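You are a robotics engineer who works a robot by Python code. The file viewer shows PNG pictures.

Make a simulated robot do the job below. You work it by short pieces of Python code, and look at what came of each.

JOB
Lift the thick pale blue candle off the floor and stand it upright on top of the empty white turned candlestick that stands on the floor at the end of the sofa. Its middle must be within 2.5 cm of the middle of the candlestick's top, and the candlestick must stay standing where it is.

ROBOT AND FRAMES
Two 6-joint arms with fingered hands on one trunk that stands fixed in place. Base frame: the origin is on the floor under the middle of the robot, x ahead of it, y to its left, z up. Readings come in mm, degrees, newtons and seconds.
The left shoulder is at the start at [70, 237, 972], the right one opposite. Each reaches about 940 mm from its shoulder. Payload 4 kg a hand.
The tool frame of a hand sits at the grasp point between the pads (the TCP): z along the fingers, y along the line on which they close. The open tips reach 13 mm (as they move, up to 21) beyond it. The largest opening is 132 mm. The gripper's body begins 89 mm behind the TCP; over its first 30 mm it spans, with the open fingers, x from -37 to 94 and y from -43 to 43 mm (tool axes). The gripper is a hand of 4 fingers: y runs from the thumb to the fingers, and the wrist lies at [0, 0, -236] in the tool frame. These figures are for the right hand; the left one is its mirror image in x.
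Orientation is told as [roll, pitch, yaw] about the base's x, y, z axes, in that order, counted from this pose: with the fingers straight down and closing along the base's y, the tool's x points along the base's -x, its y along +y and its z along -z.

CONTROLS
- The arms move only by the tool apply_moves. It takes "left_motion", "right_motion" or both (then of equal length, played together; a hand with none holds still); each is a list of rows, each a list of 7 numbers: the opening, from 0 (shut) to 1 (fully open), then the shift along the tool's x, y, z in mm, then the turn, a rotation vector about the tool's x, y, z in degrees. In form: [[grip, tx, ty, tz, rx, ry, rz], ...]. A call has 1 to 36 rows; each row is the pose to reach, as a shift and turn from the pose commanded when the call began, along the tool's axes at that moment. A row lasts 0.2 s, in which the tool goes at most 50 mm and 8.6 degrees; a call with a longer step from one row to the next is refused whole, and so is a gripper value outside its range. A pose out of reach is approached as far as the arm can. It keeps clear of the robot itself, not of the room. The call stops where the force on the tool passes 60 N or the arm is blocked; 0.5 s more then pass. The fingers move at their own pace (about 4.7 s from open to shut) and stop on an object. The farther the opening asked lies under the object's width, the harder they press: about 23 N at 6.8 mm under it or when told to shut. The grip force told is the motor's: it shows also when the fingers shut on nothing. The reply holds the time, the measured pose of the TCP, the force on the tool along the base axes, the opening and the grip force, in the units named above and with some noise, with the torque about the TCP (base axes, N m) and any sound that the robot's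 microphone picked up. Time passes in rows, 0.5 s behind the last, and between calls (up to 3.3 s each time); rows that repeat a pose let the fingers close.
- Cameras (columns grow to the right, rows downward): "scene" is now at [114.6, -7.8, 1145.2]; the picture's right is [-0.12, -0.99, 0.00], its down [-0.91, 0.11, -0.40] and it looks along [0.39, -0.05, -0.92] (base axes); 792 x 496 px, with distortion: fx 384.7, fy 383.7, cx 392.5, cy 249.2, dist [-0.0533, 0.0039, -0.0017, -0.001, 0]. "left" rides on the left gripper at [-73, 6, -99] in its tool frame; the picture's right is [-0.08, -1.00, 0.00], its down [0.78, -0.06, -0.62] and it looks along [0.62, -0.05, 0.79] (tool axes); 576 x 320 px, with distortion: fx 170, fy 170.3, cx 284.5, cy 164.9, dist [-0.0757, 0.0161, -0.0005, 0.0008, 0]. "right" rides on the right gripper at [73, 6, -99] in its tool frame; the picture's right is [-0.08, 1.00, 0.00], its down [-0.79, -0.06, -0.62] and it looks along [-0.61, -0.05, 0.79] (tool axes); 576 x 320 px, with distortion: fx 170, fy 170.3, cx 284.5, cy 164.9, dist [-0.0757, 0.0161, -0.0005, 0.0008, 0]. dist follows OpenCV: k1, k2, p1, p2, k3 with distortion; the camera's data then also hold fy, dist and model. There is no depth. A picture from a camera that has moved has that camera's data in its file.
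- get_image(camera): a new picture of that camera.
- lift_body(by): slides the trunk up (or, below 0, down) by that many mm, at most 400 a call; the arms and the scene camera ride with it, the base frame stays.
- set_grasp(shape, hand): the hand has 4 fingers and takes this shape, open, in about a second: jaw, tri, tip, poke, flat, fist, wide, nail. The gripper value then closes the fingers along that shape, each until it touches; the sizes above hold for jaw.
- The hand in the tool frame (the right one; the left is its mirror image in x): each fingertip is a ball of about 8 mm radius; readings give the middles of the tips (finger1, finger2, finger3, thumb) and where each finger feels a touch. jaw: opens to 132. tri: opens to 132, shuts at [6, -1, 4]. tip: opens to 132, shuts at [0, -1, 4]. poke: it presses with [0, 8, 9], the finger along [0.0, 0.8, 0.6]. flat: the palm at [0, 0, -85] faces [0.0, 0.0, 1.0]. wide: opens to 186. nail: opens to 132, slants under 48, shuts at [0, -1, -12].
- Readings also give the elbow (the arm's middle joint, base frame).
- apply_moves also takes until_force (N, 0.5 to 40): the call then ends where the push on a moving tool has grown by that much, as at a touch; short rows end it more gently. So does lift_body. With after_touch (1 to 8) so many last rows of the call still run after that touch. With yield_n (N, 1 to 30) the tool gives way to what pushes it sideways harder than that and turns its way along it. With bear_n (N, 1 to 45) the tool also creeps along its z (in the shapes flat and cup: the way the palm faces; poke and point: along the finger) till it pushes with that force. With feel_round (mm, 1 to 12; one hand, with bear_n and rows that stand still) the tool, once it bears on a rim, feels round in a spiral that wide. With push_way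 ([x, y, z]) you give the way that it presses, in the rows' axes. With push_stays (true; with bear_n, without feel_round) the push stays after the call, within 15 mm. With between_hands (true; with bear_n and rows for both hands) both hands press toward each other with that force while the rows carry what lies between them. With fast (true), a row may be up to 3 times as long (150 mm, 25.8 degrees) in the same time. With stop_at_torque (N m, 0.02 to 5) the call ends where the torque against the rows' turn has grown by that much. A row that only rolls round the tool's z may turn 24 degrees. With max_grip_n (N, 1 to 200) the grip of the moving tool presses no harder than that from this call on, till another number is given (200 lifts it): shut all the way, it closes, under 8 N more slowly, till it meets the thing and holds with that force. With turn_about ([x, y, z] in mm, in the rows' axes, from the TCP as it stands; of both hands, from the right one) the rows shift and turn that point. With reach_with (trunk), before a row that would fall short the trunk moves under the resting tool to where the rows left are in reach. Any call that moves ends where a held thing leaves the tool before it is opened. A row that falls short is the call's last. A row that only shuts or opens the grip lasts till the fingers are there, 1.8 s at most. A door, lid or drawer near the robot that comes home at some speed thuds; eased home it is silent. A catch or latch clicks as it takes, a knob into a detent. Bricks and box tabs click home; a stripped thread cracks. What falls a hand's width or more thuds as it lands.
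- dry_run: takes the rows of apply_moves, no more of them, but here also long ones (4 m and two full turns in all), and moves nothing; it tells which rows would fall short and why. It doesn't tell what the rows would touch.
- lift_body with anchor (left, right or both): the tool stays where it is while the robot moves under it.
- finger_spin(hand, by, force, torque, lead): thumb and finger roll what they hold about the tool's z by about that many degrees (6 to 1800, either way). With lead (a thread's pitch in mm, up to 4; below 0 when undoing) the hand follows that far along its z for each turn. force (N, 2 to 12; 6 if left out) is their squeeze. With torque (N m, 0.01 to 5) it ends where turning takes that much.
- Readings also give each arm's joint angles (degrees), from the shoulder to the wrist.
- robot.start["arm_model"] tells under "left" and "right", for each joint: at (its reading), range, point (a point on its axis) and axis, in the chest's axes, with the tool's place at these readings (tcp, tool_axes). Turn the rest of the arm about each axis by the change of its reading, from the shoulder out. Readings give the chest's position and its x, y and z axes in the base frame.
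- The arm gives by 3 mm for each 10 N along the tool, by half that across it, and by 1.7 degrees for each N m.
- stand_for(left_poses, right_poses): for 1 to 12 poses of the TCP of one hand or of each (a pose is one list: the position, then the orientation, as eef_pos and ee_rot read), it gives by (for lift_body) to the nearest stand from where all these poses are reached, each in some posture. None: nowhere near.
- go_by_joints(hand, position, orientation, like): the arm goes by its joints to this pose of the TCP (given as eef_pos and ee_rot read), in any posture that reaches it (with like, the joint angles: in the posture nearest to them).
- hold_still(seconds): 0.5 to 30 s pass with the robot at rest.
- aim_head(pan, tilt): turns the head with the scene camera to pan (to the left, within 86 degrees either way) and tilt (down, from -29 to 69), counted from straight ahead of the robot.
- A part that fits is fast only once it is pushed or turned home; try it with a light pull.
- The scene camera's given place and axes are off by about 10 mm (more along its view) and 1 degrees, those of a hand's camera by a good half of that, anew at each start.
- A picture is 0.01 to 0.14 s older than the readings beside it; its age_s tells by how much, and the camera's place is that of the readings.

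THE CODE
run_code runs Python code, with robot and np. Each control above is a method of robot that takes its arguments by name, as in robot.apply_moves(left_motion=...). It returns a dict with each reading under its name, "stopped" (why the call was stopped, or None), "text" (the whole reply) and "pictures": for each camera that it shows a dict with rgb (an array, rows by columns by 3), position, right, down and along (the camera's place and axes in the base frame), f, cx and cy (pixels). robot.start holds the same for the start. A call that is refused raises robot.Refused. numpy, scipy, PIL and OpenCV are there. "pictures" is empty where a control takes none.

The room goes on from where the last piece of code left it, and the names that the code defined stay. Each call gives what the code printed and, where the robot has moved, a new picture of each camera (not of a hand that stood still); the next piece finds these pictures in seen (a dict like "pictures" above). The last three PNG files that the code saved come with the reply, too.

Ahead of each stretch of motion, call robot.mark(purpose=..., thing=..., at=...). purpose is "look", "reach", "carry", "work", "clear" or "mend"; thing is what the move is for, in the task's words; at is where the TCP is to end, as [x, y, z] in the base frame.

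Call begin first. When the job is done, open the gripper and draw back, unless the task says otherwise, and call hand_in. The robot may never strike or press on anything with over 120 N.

Request:
begin()

```text
The code runs in /workdir/runs/start0.
time_s: 0.0
left_eef_pos: [562.7, 386.7, 556.6]
left_ee_rot: [-0.1, 0.0, 0.0]
left_force: [0.1, -0.6, 0.2]
left_wrist_torque: [0.0, -0.01, 0.0]
left_opening: 131.7
left_grip_force: 0.0
left_shape: jaw
left_fingertips: [[-22.7, 73.9, 4.3], [0.5, 74.2, 4.7], [23.2, 74.3, 5.3], [-0.1, -75.2, 3.7]]
left_joint angles: [25.1, 22.1, 0.0, 88.4, 21.9, -113.6, 89.4]
left_elbow: [240.1, 371.6, 686.4]
right_eef_pos: [662.4, -59.6, 607.7]
right_ee_rot: [0.1, -0.1, 0.0]
right_force: [0.3, 0.2, 0.1]
right_wrist_torque: [-0.04, -0.01, 0.0]
right_opening: 131.8
right_grip_force: 0.1
right_shape: jaw
right_fingertips: [[23.1, 74.1, 5.4], [-0.5, 74.0, 5.5], [-23.0, 74.2, 5.4], [-0.3, -74.9, 3.9]]
right_joint angles: [46.2, -18.9, 0.0, 62.2, -13.8, -109.5, -80.8]
right_elbow: [339.9, -119.1, 760.6]
trunk travel left (down, up): [-454.0, 486.0]
chest position: [-0.0, 0.9, 971.6]
chest axes: [[1.0, 0.0002, -0.0004], [-0.0002, 1.0, -0.0001], [0.0004, 0.0001, 1.0]]
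head pan, tilt: [-7.1, 66.5]
at 0 s; pictures: scene, right, left
```

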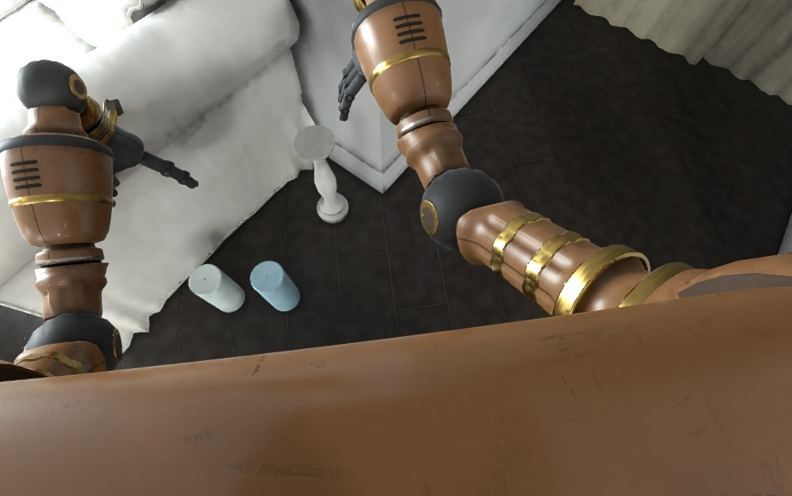

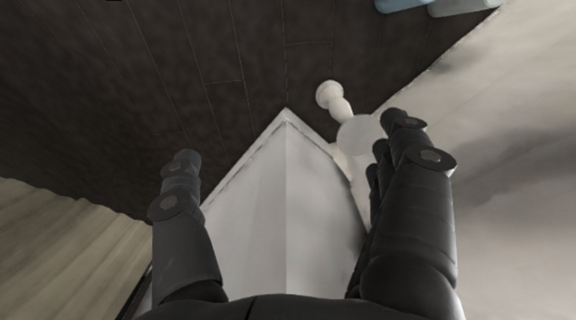

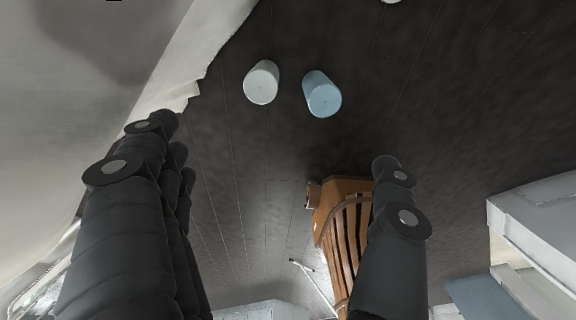

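```python
import numpy as np, cv2
from PIL import Image
S=robot.start
print(S.keys())
P=S['pictures']
for k,v in P.items():
    print(k,{a:b for a,b in v.items() if a!='rgb'})
print(S['arm_model'])
def crop(p,box,s,name):
    im=Image.fromarray(p['rgb']).crop(box)
    im=im.resize((im.width*s,im.height*s),Image.BICUBIC); im.save(name)
crop(P['scene'],(170,100,390,330),5,'a.png')
crop(P['left'],(220,0,420,140),6,'b.png')
crop(P['right'],(280,0,520,180),5,'c.png')
```

```text
dict_keys(['stopped', 'text', 'time_s', 'left_eef_pos', 'left_ee_rot', 'left_force', 'left_wrist_torque', 'left_opening', 'left_grip_force', 'left_shape', 'left_fingertips', 'left_joint angles', 'left_elbow', 'right_eef_pos', 'right_ee_rot', 'right_force', 'right_wrist_torque', 'right_opening', 'right_grip_force', 'right_shape', 'right_fingertips', 'right_joint angles', 'right_elbow', 'trunk travel left (down, up)', 'chest position', 'chest axes', 'head pan, tilt', 'pictures', 'arm_model'])
scene {'position': array([ 114.6,   -7.8, 1145.2]), 'right': array([-1.227e-01, -9.924e-01,  1.000e-04]), 'down': array([-0.9106,  0.1125, -0.3978]), 'along': array([ 0.3948, -0.0489, -0.9175]), 'f': 384.7, 'cx': 392.5, 'cy': 249.2, 'fy': 383.7, 'dist': array([-0.0533,  0.0039, -0.0017, -0.001 ,  0.    ]), 'model': 'radial', 'age_s': 0.124}
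right {'position': array([588.8, -53.5, 708.2]), 'right': array([7.76e-02, 9.97e-01, 9.00e-04]), 'down': array([ 0.7838, -0.0615,  0.618 ]), 'along': array([ 0.6162, -0.0473, -0.7862]), 'f': 170.0, 'cx': 284.5, 'cy': 164.9, 'fy': 170.3, 'dist': array([-0.0757,  0.0161, -0.0005,  0.0008,  0.    ]), 'model': 'radial', 'age_s': 0.099}
left {'position': array([636. , 392.6, 656.6]), 'right': array([ 0.0765, -0.9971, -0.001 ]), 'down': array([-0.7849, -0.0608,  0.6166]), 'along': array([-0.6148, -0.0464, -0.7873]), 'f': 170.0, 'cx': 284.5, 'cy': 164.9, 'fy': 170.3, 'dist': array([-0.0757,  0.0161, -0.0005,  0.0008,  0.    ]), 'model': 'radial', 'age_s': 0.099}
{'left': {'at': [25.06, 22.14, 0.0, 88.42, 21.87, -113.6, 89.36], 'range': [[-66.0, 170.0], [-23.0, 147.0], [0.0, 0.0], [2.0, 144.0], [-164.0, 164.0], [-115.0, 115.0], [-172.0, 172.0]], 'point': [[69.7, 163.7, 0.3], [69.7, 236.6, 0.3], [111.9, 277.2, -89.9], [238.7, 371.7, -287.1], [350.3, 384.6, -269.9], [563.2, 387.0, -176.9], [563.2, 387.1, -231.9]], 'axis': [[0.0, -1.0, -0.0001], [0.9057, 0.0, 0.4238], [0.0, 0.0, 0.0], [0.1597, -0.9262, -0.3414], [-0.9162, -0.0103, -0.4006], [0.0114, -0.9999, -0.0001], [-0.0003, -0.0001, 1.0]], 'slides': [False, False, False, False, False, False, False], 'tcp': [563.2, 387.1, -413.2], 'tool_axes': [[-1.0, -0.0002, -0.0003], [-0.0002, 1.0, 0.0001], [0.0003, 0.0001, -1.0]]}, 'right': {'at': [46.21, -18.95, 0.0, 62.25, -13.77, -109.51, -80.76], 'range': [[-66.0, 170.0], [-23.0, 147.0], [0.0, 0.0], [2.0, 144.0], [-164.0, 164.0], [-115.0, 115.0], [-172.0, 172.0]], 'point': [[69.7, -163.9, 0.3], [69.7, -236.8, 0.3], [143.1, -201.9, -70.1], [336.1, -120.4, -211.6], [446.6, -94.9, -203.7], [662.7, -59.8, -126.0], [662.7, -59.7, -181.0]], 'axis': [[0.0, -1.0, -0.0001], [-0.6917, 0.0001, -0.7221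], [0.0, 0.0, 0.0], [0.2345, -0.9458, -0.2247], [0.9302, 0.1512, 0.3344], [0.1605, -0.987, -0.0003], [0.0004, 0.0004, -1.0]], 'slides': [False, False, False, False, False, False, False], 'tcp': [662.8, -59.7, -362.3], 'tool_axes': [[-1.0, 0.0, -0.0004], [0.0, 1.0, 0.0004], [0.0004, 0.0004, -1.0]]}}
at 0 s; pictures: a.png, b.png, c.png
```

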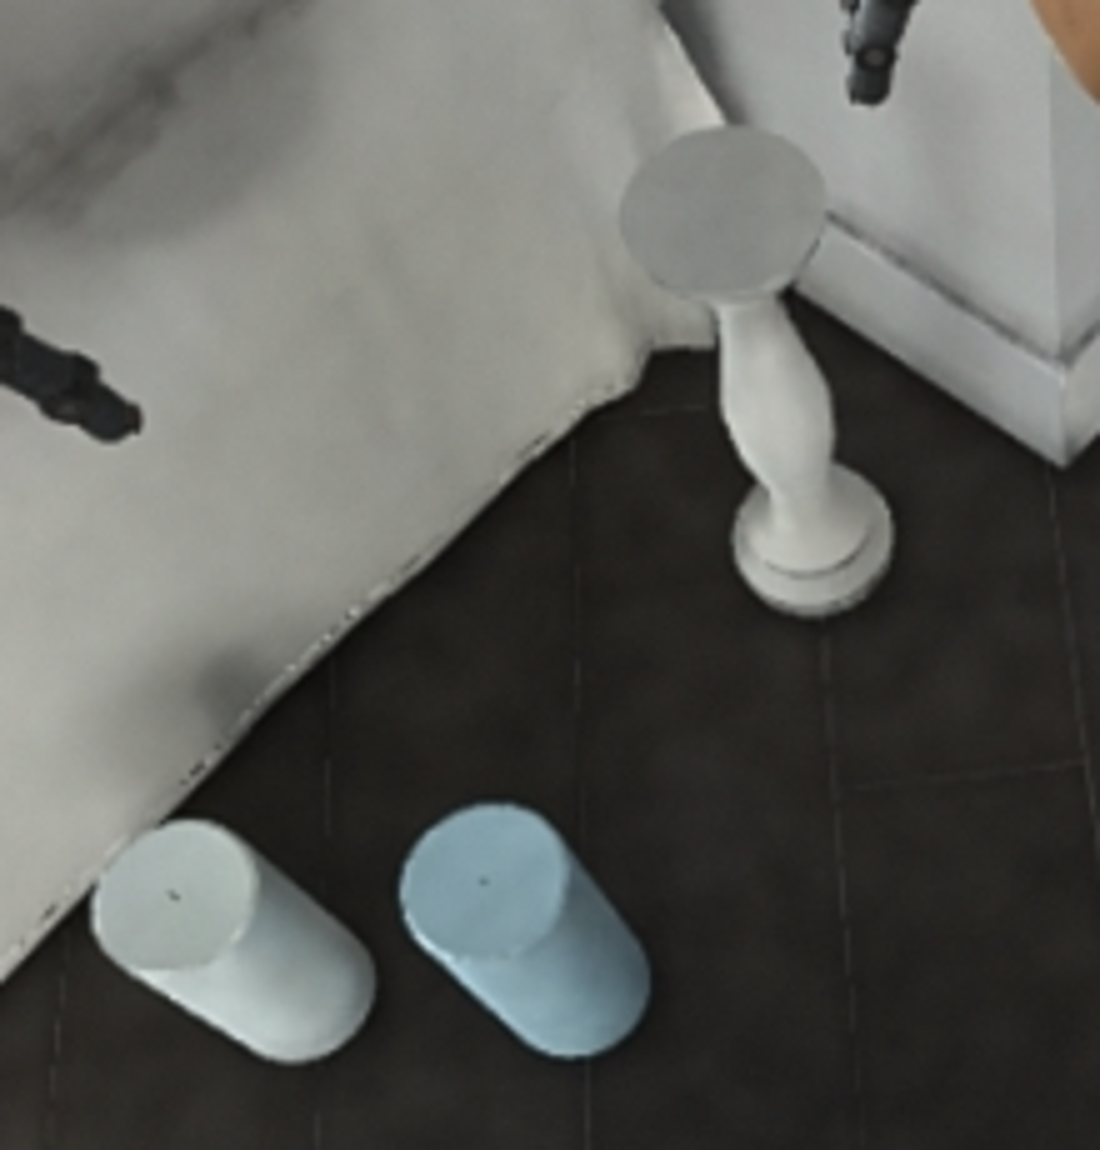

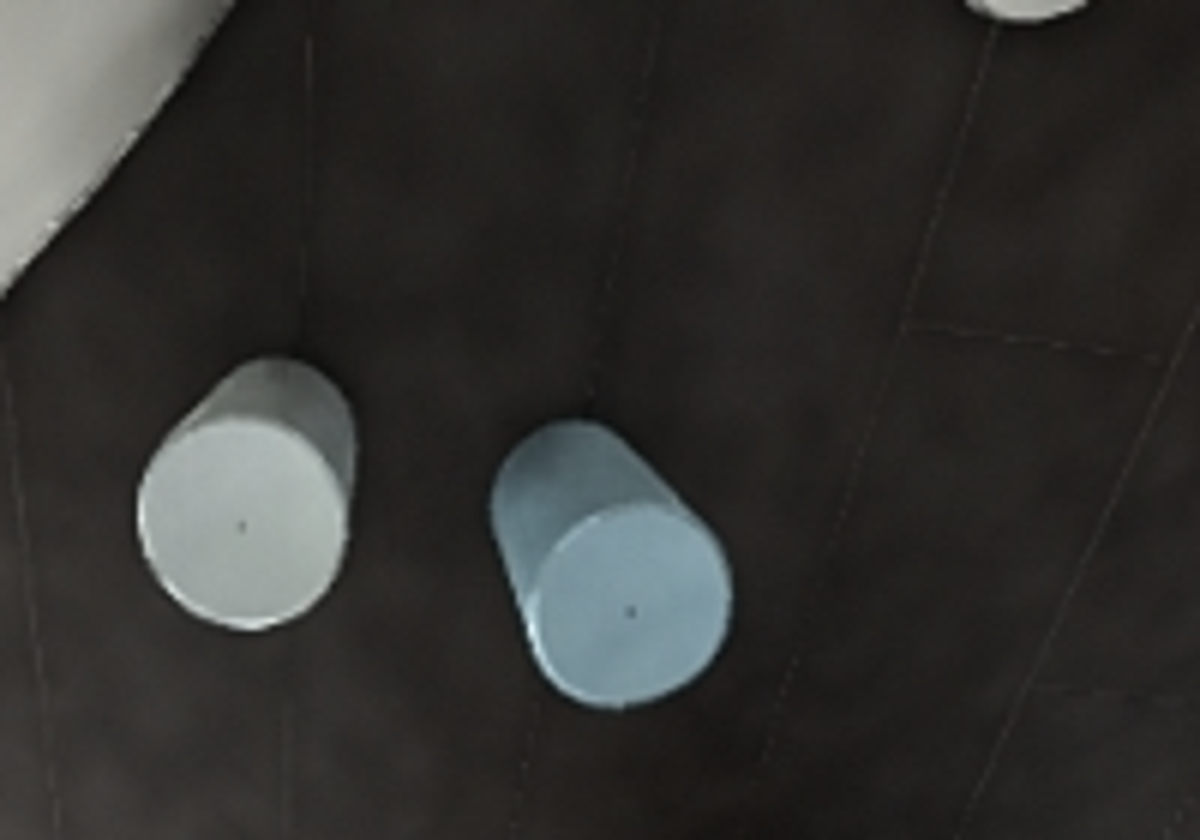

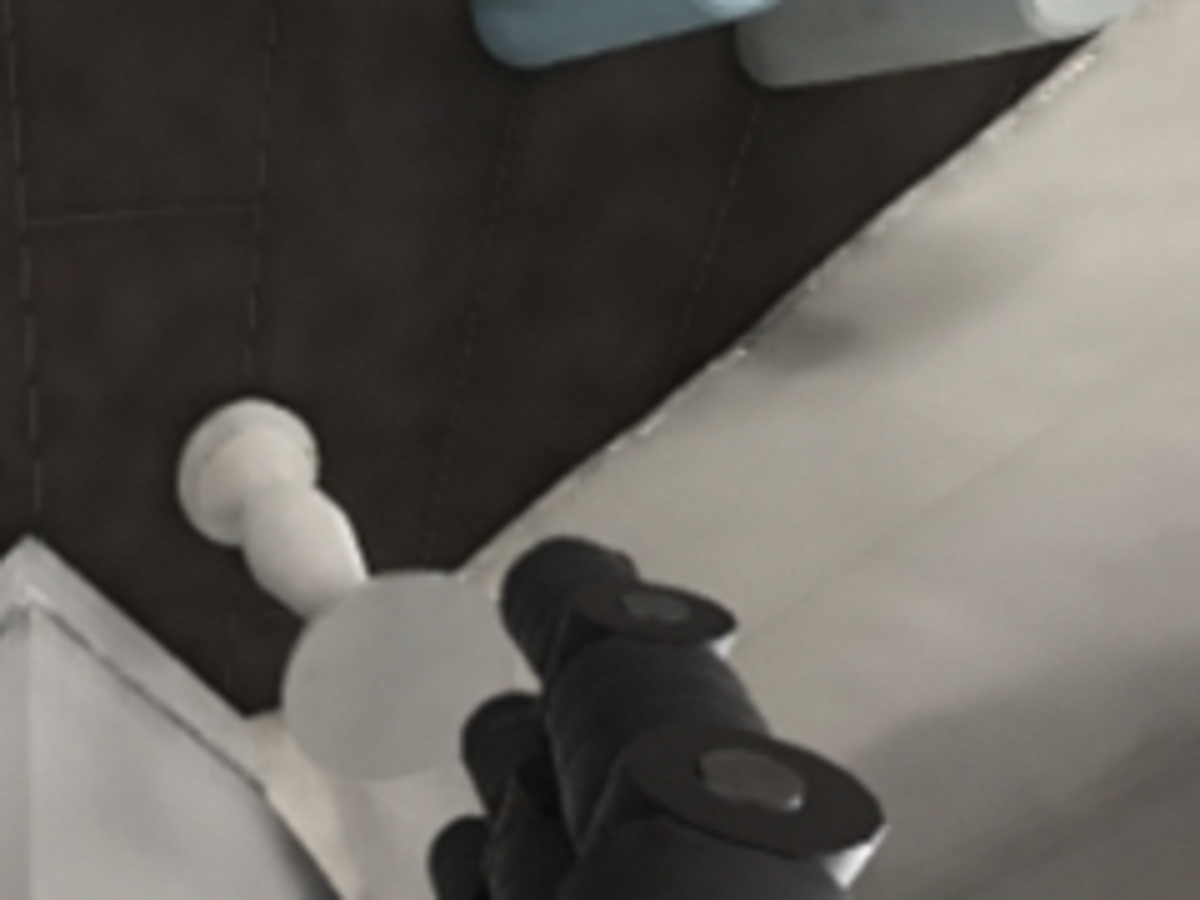

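```python
def K(p): return np.array([[p['f'],0,p['cx']],[0,p.get('fy',p['f']),p['cy']],[0,0,1]])
def Rc(p): return np.stack([p['right'],p['down'],p['along']],1)
def ray(p,u,v):
    x=cv2.undistortPointsIter(np.array([[[u,v]]],float),K(p),np.array(p['dist'],float),None,None,(3,100,1e-9))[0,0]
    d=Rc(p)@np.array([x[0],x[1],1]); return np.array(p['position'],float),d/np.linalg.norm(d)
def onz(p,u,v,z=0):
    o,d=ray(p,u,v); return o+d*(z-o[2])/d[2]
def tri(*obs):
    A=np.zeros((3,3));b=np.zeros(3);rs=[]
    for p,u,v in obs:
        o,d=ray(p,u,v);M=np.eye(3)-np.outer(d,d);A+=M;b+=M@o;rs.append((o,M))
    X=np.linalg.solve(A,b)
    return X,[float(np.linalg.norm(M@(X-o))) for o,M in rs]
def proj(p,X):
    X=np.atleast_2d(X).astype(float); Y=(X-p['position'])@Rc(p)
    return cv2.projectPoints(Y,np.zeros(3),np.zeros(3),K(p),np.array(p['dist'],float))[0][:,0]
np.set_printoptions(precision=1,suppress=True)
sc,L,Rr=P['scene'],P['left'],P['right']
a=lambda x,y:(170+(x+.5)/5-.5,100+(y+.5)/5-.5)
b=lambda x,y:(220+(x+.5)/6-.5,(y+.5)/6-.5)
c=lambda x,y:(280+(x+.5)/5-.5,(y+.5)/5-.5)
print('blue top',tri((sc,*a(484,881)),(L,*b(631,610))))
print('white top',tri((sc,*a(174,895)),(L,*b(242,525))))
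print('stick top',tri((sc,*a(724,213)),(Rr,*c(400,675))))
print('stick base',tri((sc,*a(812,537)),(Rr,*c(248,472))), onz(sc,*a(812,540),10), onz(Rr,*c(248,472),10))
print('blue base',onz(sc,*a(575,985)),onz(L,*b(572,502)))
print('white base',onz(sc,*a(300,990)),onz(L,*b(281,432)))
print('wall corner',onz(sc,*a(1065,467)),onz(Rr,*c(28,535)),tri((sc,*a(1065,467)),(Rr,*c(28,535))))
print('wall',onz(sc,*a(790,292)),onz(Rr,*c(245,715)),onz(sc,560,3))
for q in [(0,985),(300,680),(590,415),(640,385),(655,350),(715,348)]: print('sofa',onz(sc,*a(*q)))
for q in [(150,332),(125,360),(150,315)]: print('sofa',onz(sc,*q))
for nm,u,v in [('blue',267,276),('white',205,279),('stick',315,142)]: print(nm,sc['rgb'][v-6:v+6,u-6:u+6].reshape(-1,3).mean(0))
```

```text
blue top (array([494.8, 277. , 188. ]), [6.247290710485692, 6.24729071048584])
white top (array([514. , 455.1, 163.6]), [3.890528068200503, 3.8905280682006067])
stick top (array([800.8, 117.5, 329.5]), [3.0844886391637902, 3.084488639163844])
stick base (array([802.2, 118.5, -23.6]), [0.751672553160489, 0.7516725531605473]) [780.5 115.7  10. ] [792.1 109.9  10. ]
blue base [489.1 282.    0. ] [504.8 273.    0. ]
white base [505.9 453.1   0. ] [529.8 448.5   0. ]
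wall corner [822.8 -60.9   0. ] [833.9 -69.1   0. ] (array([849.2, -66.5, -43.1]), [3.586276853393391, 3.5862768533934046])
wall [995.2 120.5   0. ] [1024.2  126.8   -0. ] [ 1762.3 -1005.1     0. ]
sofa [531.1 643.7   0. ]
sofa [722.4 462.3   0. ]
sofa [907.1 266.6   0. ]
sofa [927.9 230.8   0. ]
sofa [956.6 219.5   0. ]
sofa [952.9 176.6   0. ]
sofa [424.3 693.8   0. ]
sofa [347.3 760.9   0. ]
sofa [478.  699.9   0. ]
blue [128.5 157.1 166.7]
white [164.4 175.1 171.3]
stick [132.1 134.2 130.3]
at 0 s; pictures: none, as the robot has not moved
```

```python
from scipy.spatial.transform import Rotation as Rot, Slerp
from scipy.optimize import least_squares
R0=np.diag([-1.,1,-1])
def Rof(rpy): return Rot.from_euler('xyz',rpy,degrees=True).as_matrix()@R0
def rpyof(R): return Rot.from_matrix(R@R0.T).as_euler('xyz',degrees=True)
Rt=Rof(S['left_ee_rot']); pt=np.array(S['left_eef_pos'])
def tool_on_x(u,v,x):
    o,d=ray(L,u,v); o=Rt.T@(o-pt); d=Rt.T@d; return o+d*(x-o[0])/d[0]
print('f1 dist',tool_on_x(143,125,-33),'f1 mid',tool_on_x(114,167,-34),'f1 tip',tool_on_x(165,122,-23),'f1 base',tool_on_x(112,310,-23))
print('th dist',tool_on_x(400,175,-10),'th mid',tool_on_x(408,217,-11),'tip',tool_on_x(386,168,0),'base',tool_on_x(388,315,0))
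print(proj(L,np.array(S['left_fingertips'])@Rt.T+pt))
print(proj(sc,np.array(S['left_fingertips'])@Rt.T+pt))
print(proj(sc,np.array(S['right_fingertips'])@Rof(S['right_ee_rot']).T+S['right_eef_pos']))
print(proj(Rr,np.array(S['right_fingertips'])@Rof(S['right_ee_rot']).T+S['right_eef_pos']))
for q in [(195,0),(160,55),(132,112)]:
    print([ (onz(L,*q,z), onz(L,*q,z)[:2].sum().round()) for z in (550,450,300)])
im=L['rgb'].copy(); im=(255*(im/255.)**0.6).astype(np.uint8)
im=cv2.resize(im,None,fx=3,fy=3,interpolation=cv2.INTER_CUBIC)
for u,v in proj(L,np.array(S['left_fingertips'])@Rt.T+pt): cv2.circle(im,(int(u*3+1),int(v*3+1)),4,(255,0,0),-1)
Image.fromarray(im).save('a.png')
im=sc['rgb'].copy()
im=cv2.resize(im,None,fx=4,fy=4,interpolation=cv2.INTER_CUBIC)
for u,v in np.vstack([proj(sc,np.array(S['left_fingertips'])@Rt.T+pt),proj(sc,np.array(S['right_fingertips'])@Rof(S['right_ee_rot']).T+S['right_eef_pos'])]): cv2.circle(im,(int(u*4+1.5),int(v*4+1.5)),3,(255,0,0),-1)
Image.fromarray(im[:1000,200:1700]).save('b.png')
AM=S['arm_model']
def fk(h,q,cz):
    m=AM[h]; R=np.eye(3); t=np.zeros(3); pts=[]
    for i in range(7):
        p=np.array(m['point'][i]); ax=np.array(m['axis'][i]); pts.append(R@p+t)
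        if np.linalg.norm(ax)<.5: continue
        Ri=Rot.from_rotvec(ax/np.linalg.norm(ax)*np.radians(q[i]-m['at'][i])).as_matrix()
        t=t+R@(p-Ri@p); R=R@Ri
    c0=np.array([0,0.9,cz])
    return R@np.array(m['tcp'])+t+c0, R@np.array(m['tool_axes']).T, np.array(pts)+c0
def ik(h,p,R,cz,q0=None):
    m=AM[h]; idx=[0,1,3,4,5,6]; q0=np.array(m['at'] if q0 is None else q0,float); rg=np.array(m['range'])[idx]
    def f(x):
        q=q0.copy(); q[idx]=x; P_,R_,_=fk(h,q,cz)
        return np.r_[P_-p,300*Rot.from_matrix(R_@R.T).as_rotvec()]
    s=least_squares(f,np.clip(q0[idx],rg[:,0]+.01,rg[:,1]-.01),bounds=(rg[:,0],rg[:,1])); q=q0.copy(); q[idx]=s.x
    return q,np.linalg.norm(s.fun),fk(h,q,cz)[2]
for cz in (870,820,770):
  for th in (35,45,60):
    for nm,p,yaw in (('pick',[497,276,130],0),('place',[790,113,475],-15),('over',[790,113,520],-15)):
        q,e,pts=ik('left',np.array(p),Rof([0,-th,yaw]),cz)
        print(cz,th,nm,q,round(e,1),'elbow',pts[3],'wrist',pts[5])
```

```text
f1 dist [-33.   75.7 -22.6] f1 mid [-34.   62.8 -56.9] f1 tip [-23.   81.7   2.4] f1 base [-23.   41.1 -92.8]
th dist [-10. -72. -22.] th mid [-11.  -57.6 -54.4] tip [  0.  -76.9  -2.2] base [  0.  -36.6 -88.7]
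[[177.9 121.8]
 [186.8 150.4]
 [194.4 172.7]
 [380.7 163. ]]
[[115.8 174.9]
 [113.7 185.4]
 [111.7 195.9]
 [192.3 175.7]]
[[345.4 108.7]
 [344.6  99.2]
 [343.7  90.3]
 [423.4  91.5]]
[[390.7 120.4]
 [381.4 149.6]
 [374.5 172.3]
 [189.8 162.7]]
[(array([648.1, 436.2, 550. ]), np.float64(1084.0)), (array([659.4, 477.1, 450. ]), np.float64(1137.0)), (array([676.5, 538.5, 300. ]), np.float64(1215.0))]
[(array([624.2, 460.9, 550. ]), np.float64(1085.0)), (array([613.1, 525. , 450. ]), np.float64(1138.0)), (array([596.5, 621.2, 300. ]), np.float64(1218.0))]
[(array([589.9, 492.5, 550. ]), np.float64(1082.0)), (array([546.6, 586.2, 450. ]), np.float64(1133.0)), (array([481.7, 726.8, 300. ]), np.float64(1208.0))]
870 35 pick [ -4.2   4.2   0.   66.1   7.2 -27.   86.3] 0.0 elbow [ 74.8 263.7 511.6] wrist [361.5 275.9 323.6]
870 35 place [ 40.   -9.5   0.   63.1  -1.  -69.   79. ] 0.0 elbow [320.9 178.2 619.7] wrist [659.1 148.  668.6]
870 35 over [ 41.7 -10.    0.   67.6  -1.4 -75.3  79.3] 0.0 elbow [328.1 175.5 627.8] wrist [659.1 148.  713.6]
870 45 pick [ -6.2   4.1   0.   62.6  12.7 -11.7  80.7] 0.0 elbow [ 62.5 262.9 511.5] wrist [330.  275.9 297.1]
870 45 place [ 33.3  -9.3   0.   70.1   1.7 -59.6  76.7] 0.0 elbow [290.1 179.7 591.9] wrist [628.6 156.2 642.2]
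870 45 over [ 35.   -9.8   0.   74.9   0.9 -66.1  77.4] 0.0 elbow [297.8 176.5 598.9] wrist [628.6 156.2 687.2]
870 60 pick [-4.5  3.6  0.  49.5 -6.1 15.1 99.1] 0.0 elbow [ 72.8 260.3 511.3] wrist [292.4 275.9 248.2]
870 60 place [ 25.6  -8.6   0.   74.3   8.7 -41.9  71.1] 0.0 elbow [251.  184.2 564.2] wrist [592.4 165.9 593.2]
870 60 over [ 26.7  -9.2   0.   80.1   6.9 -48.7  72.9] 0.0 elbow [256.8 180.3 568.4] wrist [592.4 165.9 638.2]
820 35 pick [ -8.5   4.9   0.   79.8   6.  -36.3  88.5] 0.0 elbow [ 48.  268.1 462.5] wrist [361.5 275.9 323.6]
820 35 place [ 42.  -10.    0.   68.1  -1.4 -75.9  79.3] 0.0 elbow [329.1 175.2 579. ] wrist [659.1 148.  668.6]
820 35 over [ 44.6 -10.4   0.   71.2  -1.7 -81.7  79.7] 0.0 elbow [339.6 173.1 591.3] wrist [659.1 148.  713.6]
820 45 pick [-11.3   4.7   0.   77.4   7.3 -21.1  87.1] 0.0 elbow [ 30.3 267.2 464. ] wrist [330.  275.9 297.1]
820 45 place [ 35.2  -9.9   0.   75.4   0.9 -66.7  77.4] 0.0 elbow [298.9 176.1 549.9] wrist [628.6 156.2 642.2]
820 45 over [ 37.7 -10.3   0.   78.9   0.3 -72.8  78.1] 0.0 elbow [310.3 173.4 560.6] wrist [628.6 156.2 687.2]
820 60 pick [-12.    4.3   0.   68.1 -18.7   4.1 112.7] 0.0 elbow [ 26.2 264.2 464.2] wrist [292.4 275.9 248.2]
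820 60 place [ 26.9  -9.3   0.   80.6   6.7 -49.4  73.1] 0.0 elbow [257.7 179.8 519.1] wrist [592.4 165.9 593.2]
820 60 over [ 29.   -9.9   0.   85.1   5.3 -55.8  74.4] 0.0 elbow [268.2 176.2 526.6] wrist [592.4 165.9 638.2]
770 35 pick [-11.3   5.7   0.   91.1   5.6 -44.9  90.2] 0.0 elbow [ 30.7 273.5 414.5] wrist [361.5 275.9 323.6]
770 35 place [ 44.9 -10.4   0.   71.5  -1.7 -82.3  79.8] 0.0 elbow [340.9 172.9 543. ] wrist [659.1 148.  668.6]
770 35 over [ 48.3 -10.6   0.   73.3  -1.7 -87.5  80.3] 0.0 elbow [353.6 171.6 559.4] wrist [659.1 148.  713.6]
770 45 pick [-14.8   5.6   0.   89.5   5.7 -29.7  89.9] 0.0 elbow [  8.7 272.6 417.5] wrist [330.  275.9 297.1]
770 45 place [ 38.1 -10.3   0.   79.2   0.3 -73.4  78.1] 0.0 elbow [311.7 173.2 512. ] wrist [628.6 156.2 642.2]
770 45 over [ 41.3 -10.7   0.   81.6  -0.1 -79.   78.8] 0.0 elbow [325.9 171.2 526.6] wrist [628.6 156.2 687.2]
770 60 pick [-17.    5.1   0.   82.2  12.6  -5.3  82.4] 0.0 elbow [ -4.6 269.1 419.7] wrist [292.4 275.9 248.2]
770 60 place [ 29.2  -9.9   0.   85.5   5.2 -56.5  74.6] 0.0 elbow [269.5 175.9 477.6] wrist [592.4 165.9 593.2]
770 60 over [ 32.1 -10.4   0.   88.9   4.1 -62.6  75.8] 0.0 elbow [283.8 172.8 488.5] wrist [592.4 165.9 638.2]
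at 0 s; pictures: a.png, b.png
```

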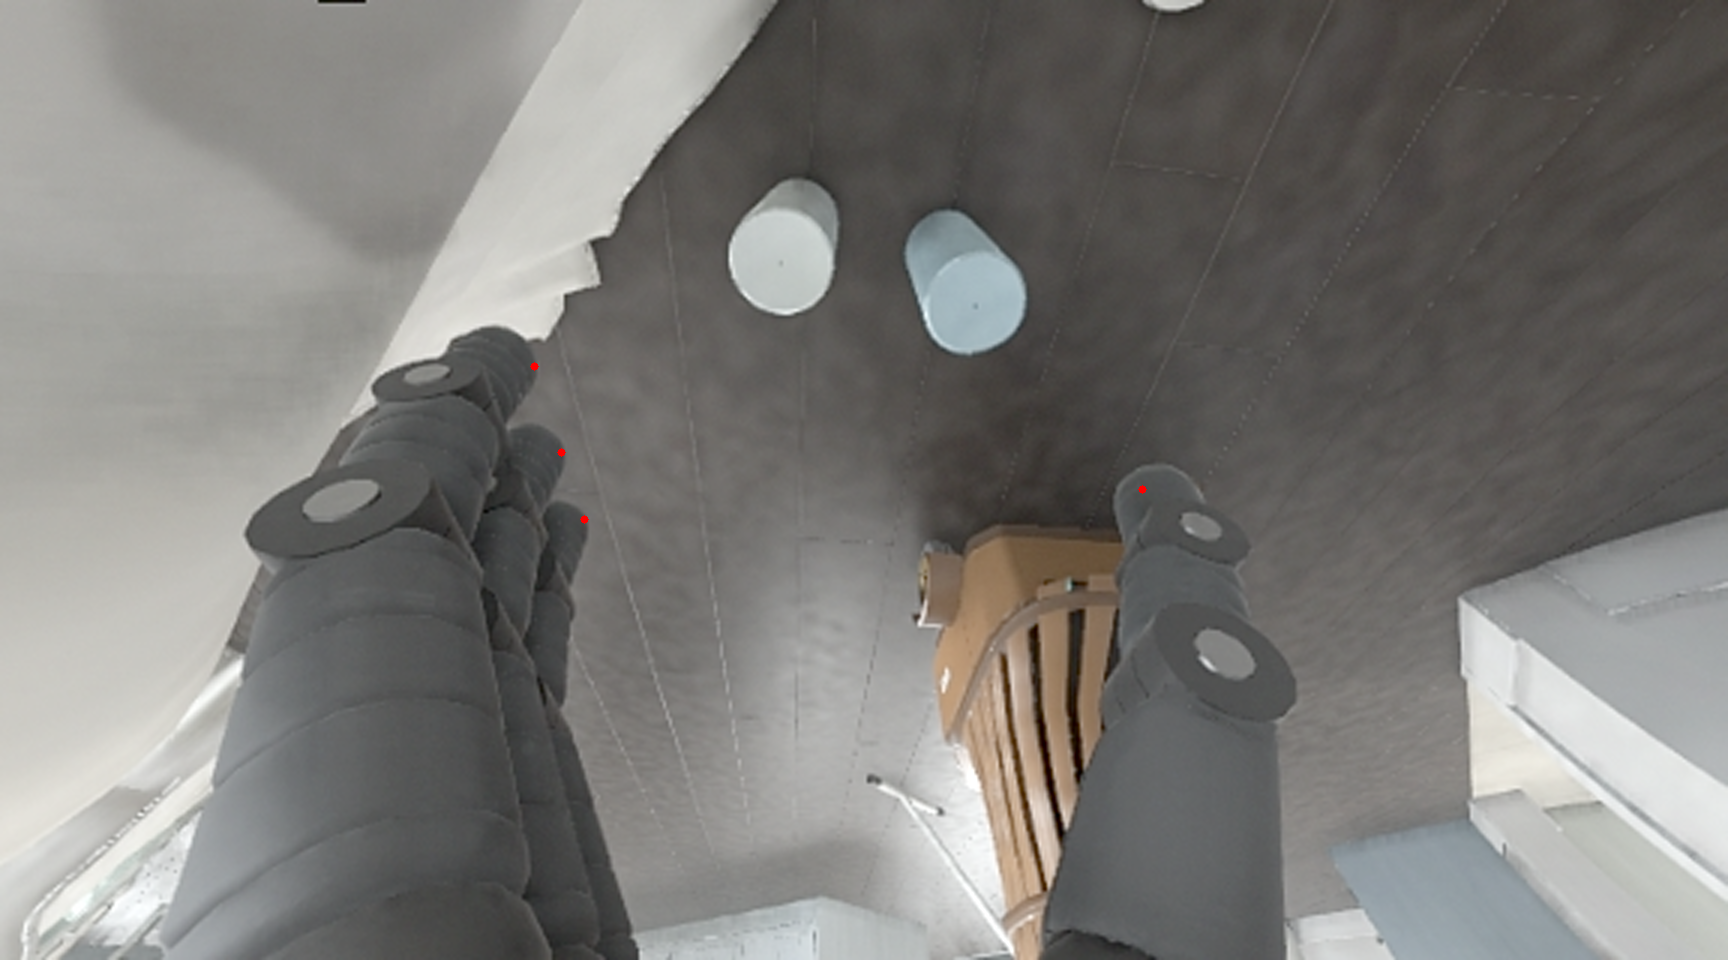

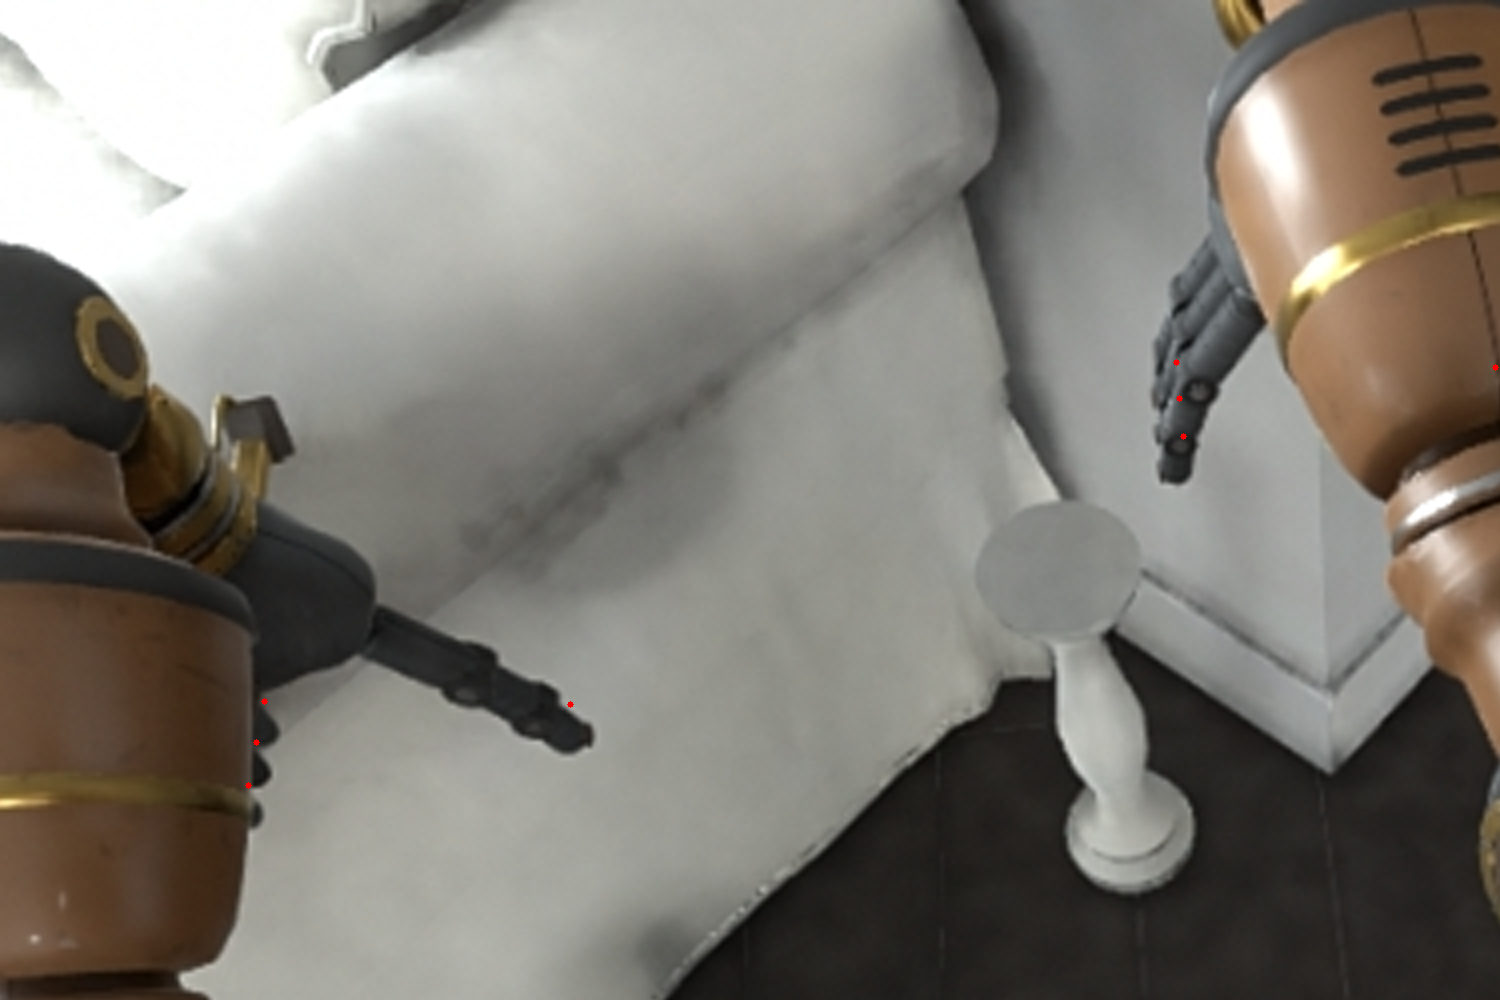

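```python
from scipy.ndimage import map_coordinates, gaussian_filter
def corr(p,e):
    q=dict(p); R=Rc(p); U,_,V=np.linalg.svd(R); R=U@V
    q['position']=np.array(p['position'])+R@e[:3]; R2=R@Rot.from_rotvec(np.radians(e[3:])).as_matrix()
    q['right'],q['down'],q['along']=R2.T; return q
ltips=np.array(S['left_fingertips'])@Rt.T+pt
rtips=np.array(S['right_fingertips'])@Rof(S['right_ee_rot']).T+S['right_eef_pos']
# observations: (camera name, picture, point name / fixed point, pixel, sigma)
OBS=[('scene',sc,ltips[3],(192.6,182.9),1.),('scene',sc,rtips[0],(343.5,116.2),1.),
('left',L,ltips[3],(385.5,168),3.),('left',L,ltips[0],(163,124),4.),
('right',Rr,rtips[3],(186.5,162),3.),('right',Rr,rtips[0],(394,122),4.),
('scene',sc,'t1',a(838,790),.7),('left',L,'t1',b(905,325),.5),('right',Rr,'t1',c(262,207),.5),
('scene',sc,'t2',a(1085,762),.7),('left',L,'t2',b(1170,358),.6),('right',Rr,'t2',c(22,220),.5),
('scene',sc,'wc',a(1065,467),.7),('right',Rr,'wc',c(28,535),.7),
('scene',sc,'bt',a(484,881),.5),('left',L,'bt',b(631,608),.5),
('scene',sc,'bb',a(575,985),1.),('left',L,'bb',b(572,502),1.),
('scene',sc,'wt',a(174,895),.5),('left',L,'wt',b(242,525),.5),
('scene',sc,'wb',a(300,990),1.),('left',L,'wb',b(281,432),1.),
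('scene',sc,'st',a(724,213),.5),('right',Rr,'st',c(400,675),.8),
('scene',sc,'sb',a(812,540),1.),('right',Rr,'sb',c(248,472),.8)]
def unpack(x):
    E={'scene':x[0:6],'left':x[6:12],'right':x[12:18]}
    y=x[18:]
    pts={'t1':[y[0],y[1],0],'t2':[y[2],y[3],0],'wc':[y[4],y[5],0],'bt':y[6:9],'bb':[y[6],y[7],0],'wt':y[9:12],'wb':[y[9],y[10],0],'st':y[12:15],'sb':[y[12],y[13],8]}
    return E,pts
sig=np.r_[[6,6,10,.7,.7,.7],[3.5,3.5,5,.4,.4,.4],[3.5,3.5,5,.4,.4,.4]]
def res(x):
    E,pts=unpack(x); r=[x[:18]/sig]
    for cn,p,X,uv,s in OBS:
        X=pts[X] if isinstance(X,str) else X
        r.append((proj(corr(p,E[cn]),np.array(X))[0]-uv)/s)
    return np.concatenate(r)
x0=np.r_[np.zeros(18),600,100,600,-30,828,-65,497,276,180,517,452,170,790,113,345]
s=least_squares(res,x0); E,pts=unpack(s.x)
np.set_printoptions(precision=2)
print(E);print({k:np.round(v,1) for k,v in pts.items()});print(s.fun.round(1)); print(np.sqrt(np.diag(np.linalg.inv(s.jac.T@s.jac)))[18:])
Lc=corr(L,E['left']); scc=corr(sc,E['scene']); Rrc=corr(Rr,E['right'])
def circ(c,r,z,n=72):
    t=np.linspace(0,2*np.pi,n,endpoint=False); return np.c_[c[0]+r*np.cos(t),c[1]+r*np.sin(t),np.full(n,z)]
def fitc(X):
    X=np.array(X)[:,:2]; s=least_squares(lambda y:np.linalg.norm(X-y[:2],axis=1)-y[2],np.r_[X.mean(0),40]); return s.x,s.fun
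print('blue top L',fitc([onz(Lc,*b(*q),pts['bt'][2]) for q in [(733,595),(615,710),(527,612),(645,503),(700,675),(550,675),(570,530),(712,535)]]))
print('blue top sc',fitc([onz(scc,*a(*q),pts['bt'][2]) for q in [(400,890),(495,802),(568,870),(475,960),(430,830),(545,820),(540,935)]]))
print('blue bot L',fitc([onz(Lc,*b(*q),0) for q in [(492,505),(500,470),(530,435),(575,419),(615,433)]]))
print('stick top sc',fitc([onz(scc,*a(*q),pts['st'][2]) for q in [(620,215),(730,125),(828,205),(720,300),(655,155),(800,150),(795,275),(645,270)]]))
print('stick top R',fitc([onz(Rrc,*c(*q),pts['st'][2]) for q in [(283,695),(420,570),(375,778),(320,612),(310,757),(480,590),(450,760)]]))
```

```text
{'scene': array([-3.  , -8.59, -5.73,  0.15,  0.43,  0.26]), 'left': array([ 0.97, -2.81,  7.19, -0.19,  0.03, -0.02]), 'right': array([-0.02,  0.33,  2.82,  0.03, -0.07, -0.12])}
{'t1': array([613.1, 106.1,   0. ]), 't2': array([612.1, -56.6,   0. ]), 'wc': array([835.9, -70.5,   0. ]), 'bt': array([500.7, 275.4, 197.2]), 'bb': array([500.7, 275.4,   0. ]), 'wt': array([519.3, 447.4, 182.6]), 'wb': array([519.3, 447.4,   0. ]), 'st': array([793. , 107.2, 353.1]), 'sb': array([793. , 107.2,   8. ])}
[-0.5 -1.4 -0.6  0.2  0.6  0.4  0.3 -0.8  1.4 -0.5  0.1 -0.  -0.   0.1
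  0.6  0.1 -0.2 -0.3 -1.  -0.4  0.4 -0.6 -0.3 -0.6  1.6 -0.3  0.5  0.1
 -0.1 -0.7 -0.6 -0.1 -0.2 -1.1 -0.8 -1.1  0.  -0.1  1.   1.   1.   0.4
  0.1  0.4  0.1  0.4  0.3 -0.4 -0.3  0.   0.6  0.3 -0.8  0.3  0.  -0.4
 -0.2 -0.6  0.6  0.1 -0.3  2.3 -0.4  0.6 -0.3  1.2  0.4  0.8 -0.3 -0.1]
[2.69 2.41 2.84 2.57 3.6  3.16 2.11 1.81 2.94 2.28 2.1  3.79 3.36 2.19
 3.59]
blue top L (array([499.08, 274.83,  45.29]), array([-0.38,  0.5 ,  0.47,  0.11,  0.58, -1.26,  0.4 , -0.42]))
blue top sc (array([500.49, 275.39,  44.37]), array([ 0.46,  0.39, -0.32, -0.29, -0.65,  0.08,  0.33]))
blue bot L (array([501.15, 275.02,  45.32]), array([ 0.01,  0.12, -0.35,  0.37, -0.15]))
stick top sc (array([795.08, 105.83,  55.22]), array([-0.41,  2.35, -1.93,  1.41, -0.2 , -1.04,  1.41, -1.59]))
stick top R (array([795.03, 107.59,  55.31]), array([-0.51,  0.48, -0.88,  2.2 , -1.31, -2.31,  2.33]))
at 0 s; pictures: none, as the robot has not moved
```

```python
np.set_printoptions(precision=1)
cmd={'p':np.array(S['left_eef_pos'],float),'R':Rof([0,0,0])}
def ease(n):
    t=np.arange(1,n+1)/n; return t*t*(3-2*t)
def rows_from(poses,g):
    g=np.broadcast_to(g,len(poses))
    return [[float(gi),*map(float,cmd['R'].T@(p-cmd['p'])),*map(float,Rot.from_matrix(cmd['R'].T@R).as_rotvec(degrees=True))] for (p,R),gi in zip(poses,g)]
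def line(p,R,n):
    sl=Slerp([0,1],Rot.from_matrix([cmd['R'],R]))
    return [(cmd['p']+s*(np.array(p)-cmd['p']),sl(s).as_matrix()) for s in ease(n)]
def show(r):
    print({k:r[k] for k in r if k.startswith('left') or k in('stopped','time_s','chest position','sound')})
def go(poses,g,**kw):
    r=robot.apply_moves(left_motion=rows_from(poses,g),**kw)
    if r['stopped']: cmd['p']=np.array(r['left_eef_pos'],float); cmd['R']=Rof(r['left_ee_rot'])
    else: cmd['p'],cmd['R']=np.array(poses[-1][0],float),poses[-1][1]
    show(r); return r
Rg=Rof([0,-40,0]); print(Rg)
pg=np.array([495.5,275,153]); pre=pg-115*Rg[:,2]
ps=line(pre+[0,0,100],Rg,11)
d=robot.dry_run(left_motion=rows_from(ps,1)); print(d['text'])
robot.mark(purpose='reach',thing='thick pale blue candle',at=[float(x) for x in pg])
r1=go(ps,1)
if not r1['stopped']:
    r2=robot.lift_body(by=-100); show(r2); cmd['p']=cmd['p']+[0,0,-100]
print(cmd)
```

```text
[[-0.8  0.   0.6]
 [ 0.   1.   0. ]
 [-0.6  0.  -0.8]]
every row is in reach
left fingertips at the last pose, as now bent (base frame): [[443.0, 349.0, 354.0], [426.0, 349.0, 339.0], [408.0, 349.0, 324.0], [425.0, 199.0, 340.0]]
{'stopped': None, 'time_s': 2.8, 'left_eef_pos': [422.2, 274.7, 341.6], 'left_ee_rot': [0.0, -40.0, 0.0], 'left_force': [0.5, -0.1, 0.2], 'left_wrist_torque': [0.0, 0.01, 0.01], 'left_opening': 131.7, 'left_grip_force': 0.1, 'left_shape': 'jaw', 'left_fingertips': [[-22.7, 73.9, 4.3], [0.5, 74.2, 4.7], [23.2, 74.3, 5.3], [-0.1, -75.2, 3.7]], 'left_joint angles': [-25.2, 6.9, 0.0, 101.2, 5.1, -35.8, 92.1], 'left_elbow': [-51.8, 278.6, 633.6], "left joints allow a turn about the tool's z of": [260.0, -80.0], 'chest position': [-0.0, 0.9, 971.6]}
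{'stopped': None, 'time_s': 4.5, 'left_eef_pos': [422.9, 275.4, 242.6], 'left_ee_rot': [0.0, -40.0, 0.0], 'left_force': [-0.7, -0.1, 0.1], 'left_wrist_torque': [0.02, 0.0, -0.03], 'left_opening': 131.7, 'left_grip_force': 0.1, 'left_shape': 'jaw', 'left_fingertips': [[-22.7, 73.9, 4.3], [0.5, 74.2, 4.7], [23.2, 74.3, 5.3], [-0.1, -75.2, 3.7]], 'left_joint angles': [-25.3, 7.0, 0.0, 101.4, 5.1, -36.0, 92.1], 'left_elbow': [-55.2, 281.1, 535.0], 'chest position': [1.3, -0.5, 871.0]}
{'p': array([421.6, 275. , 241.1]), 'R': array([[-0.8,  0. ,  0.6],
       [ 0. ,  1. ,  0. ],
       [-0.6,  0. , -0.8]])}
at 5 s; pictures: scene, right, left
```

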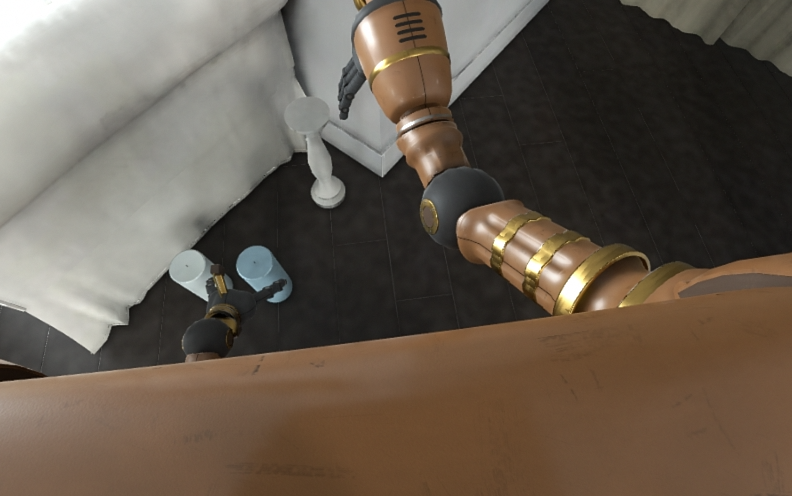

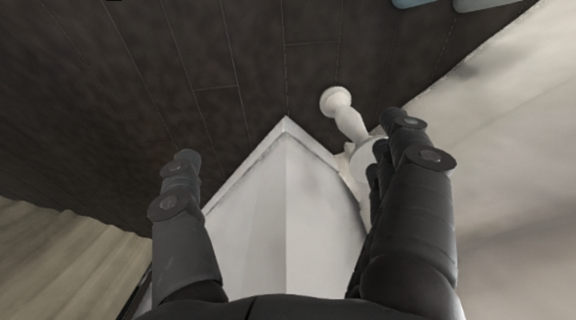

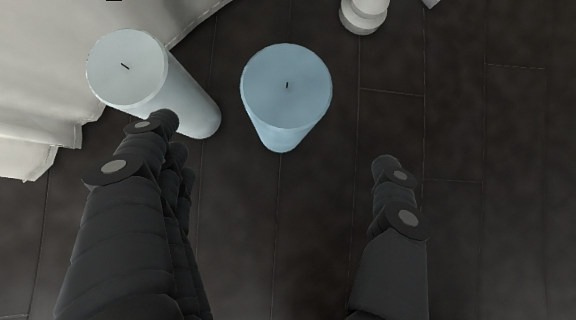

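```python
P2=dict(seen); L2,sc2,R2=P2['left'],P2['scene'],P2['right']
crop(L2,(220,0,440,170),6,'a.png'); crop(sc2,(160,80,400,320),5,'b.png')
def overlay(p,e,curves,box,s,name,gamma=1):
    q=corr(p,e); im=(255*(p['rgb']/255.)**gamma).astype(np.uint8)[box[1]:box[3],box[0]:box[2]]
    im=cv2.resize(im,None,fx=s,fy=s,interpolation=cv2.INTER_CUBIC)
    for C in curves:
        for u,v in proj(q,C):
            if abs(u)<5e3 and abs(v)<5e3: cv2.circle(im,(int(round((u-box[0]+.5)*s-.5)),int(round((v-box[1]+.5)*s-.5))),1,(255,0,0),-1)
    Image.fromarray(im).save(name)
overlay(L2,E['left'],[circ(pts['bt'],45,pts['bt'][2]),circ(pts['bt'],45,0),circ(pts['wt'],45,pts['wt'][2]),circ(pts['wt'],45,0),circ(pts['st'],55,0),np.array([pts['t1'],pts['t2']])],(60,0,460,200),4,'c.png')
```

```text
at 5 s; pictures: a.png, b.png, c.png
```

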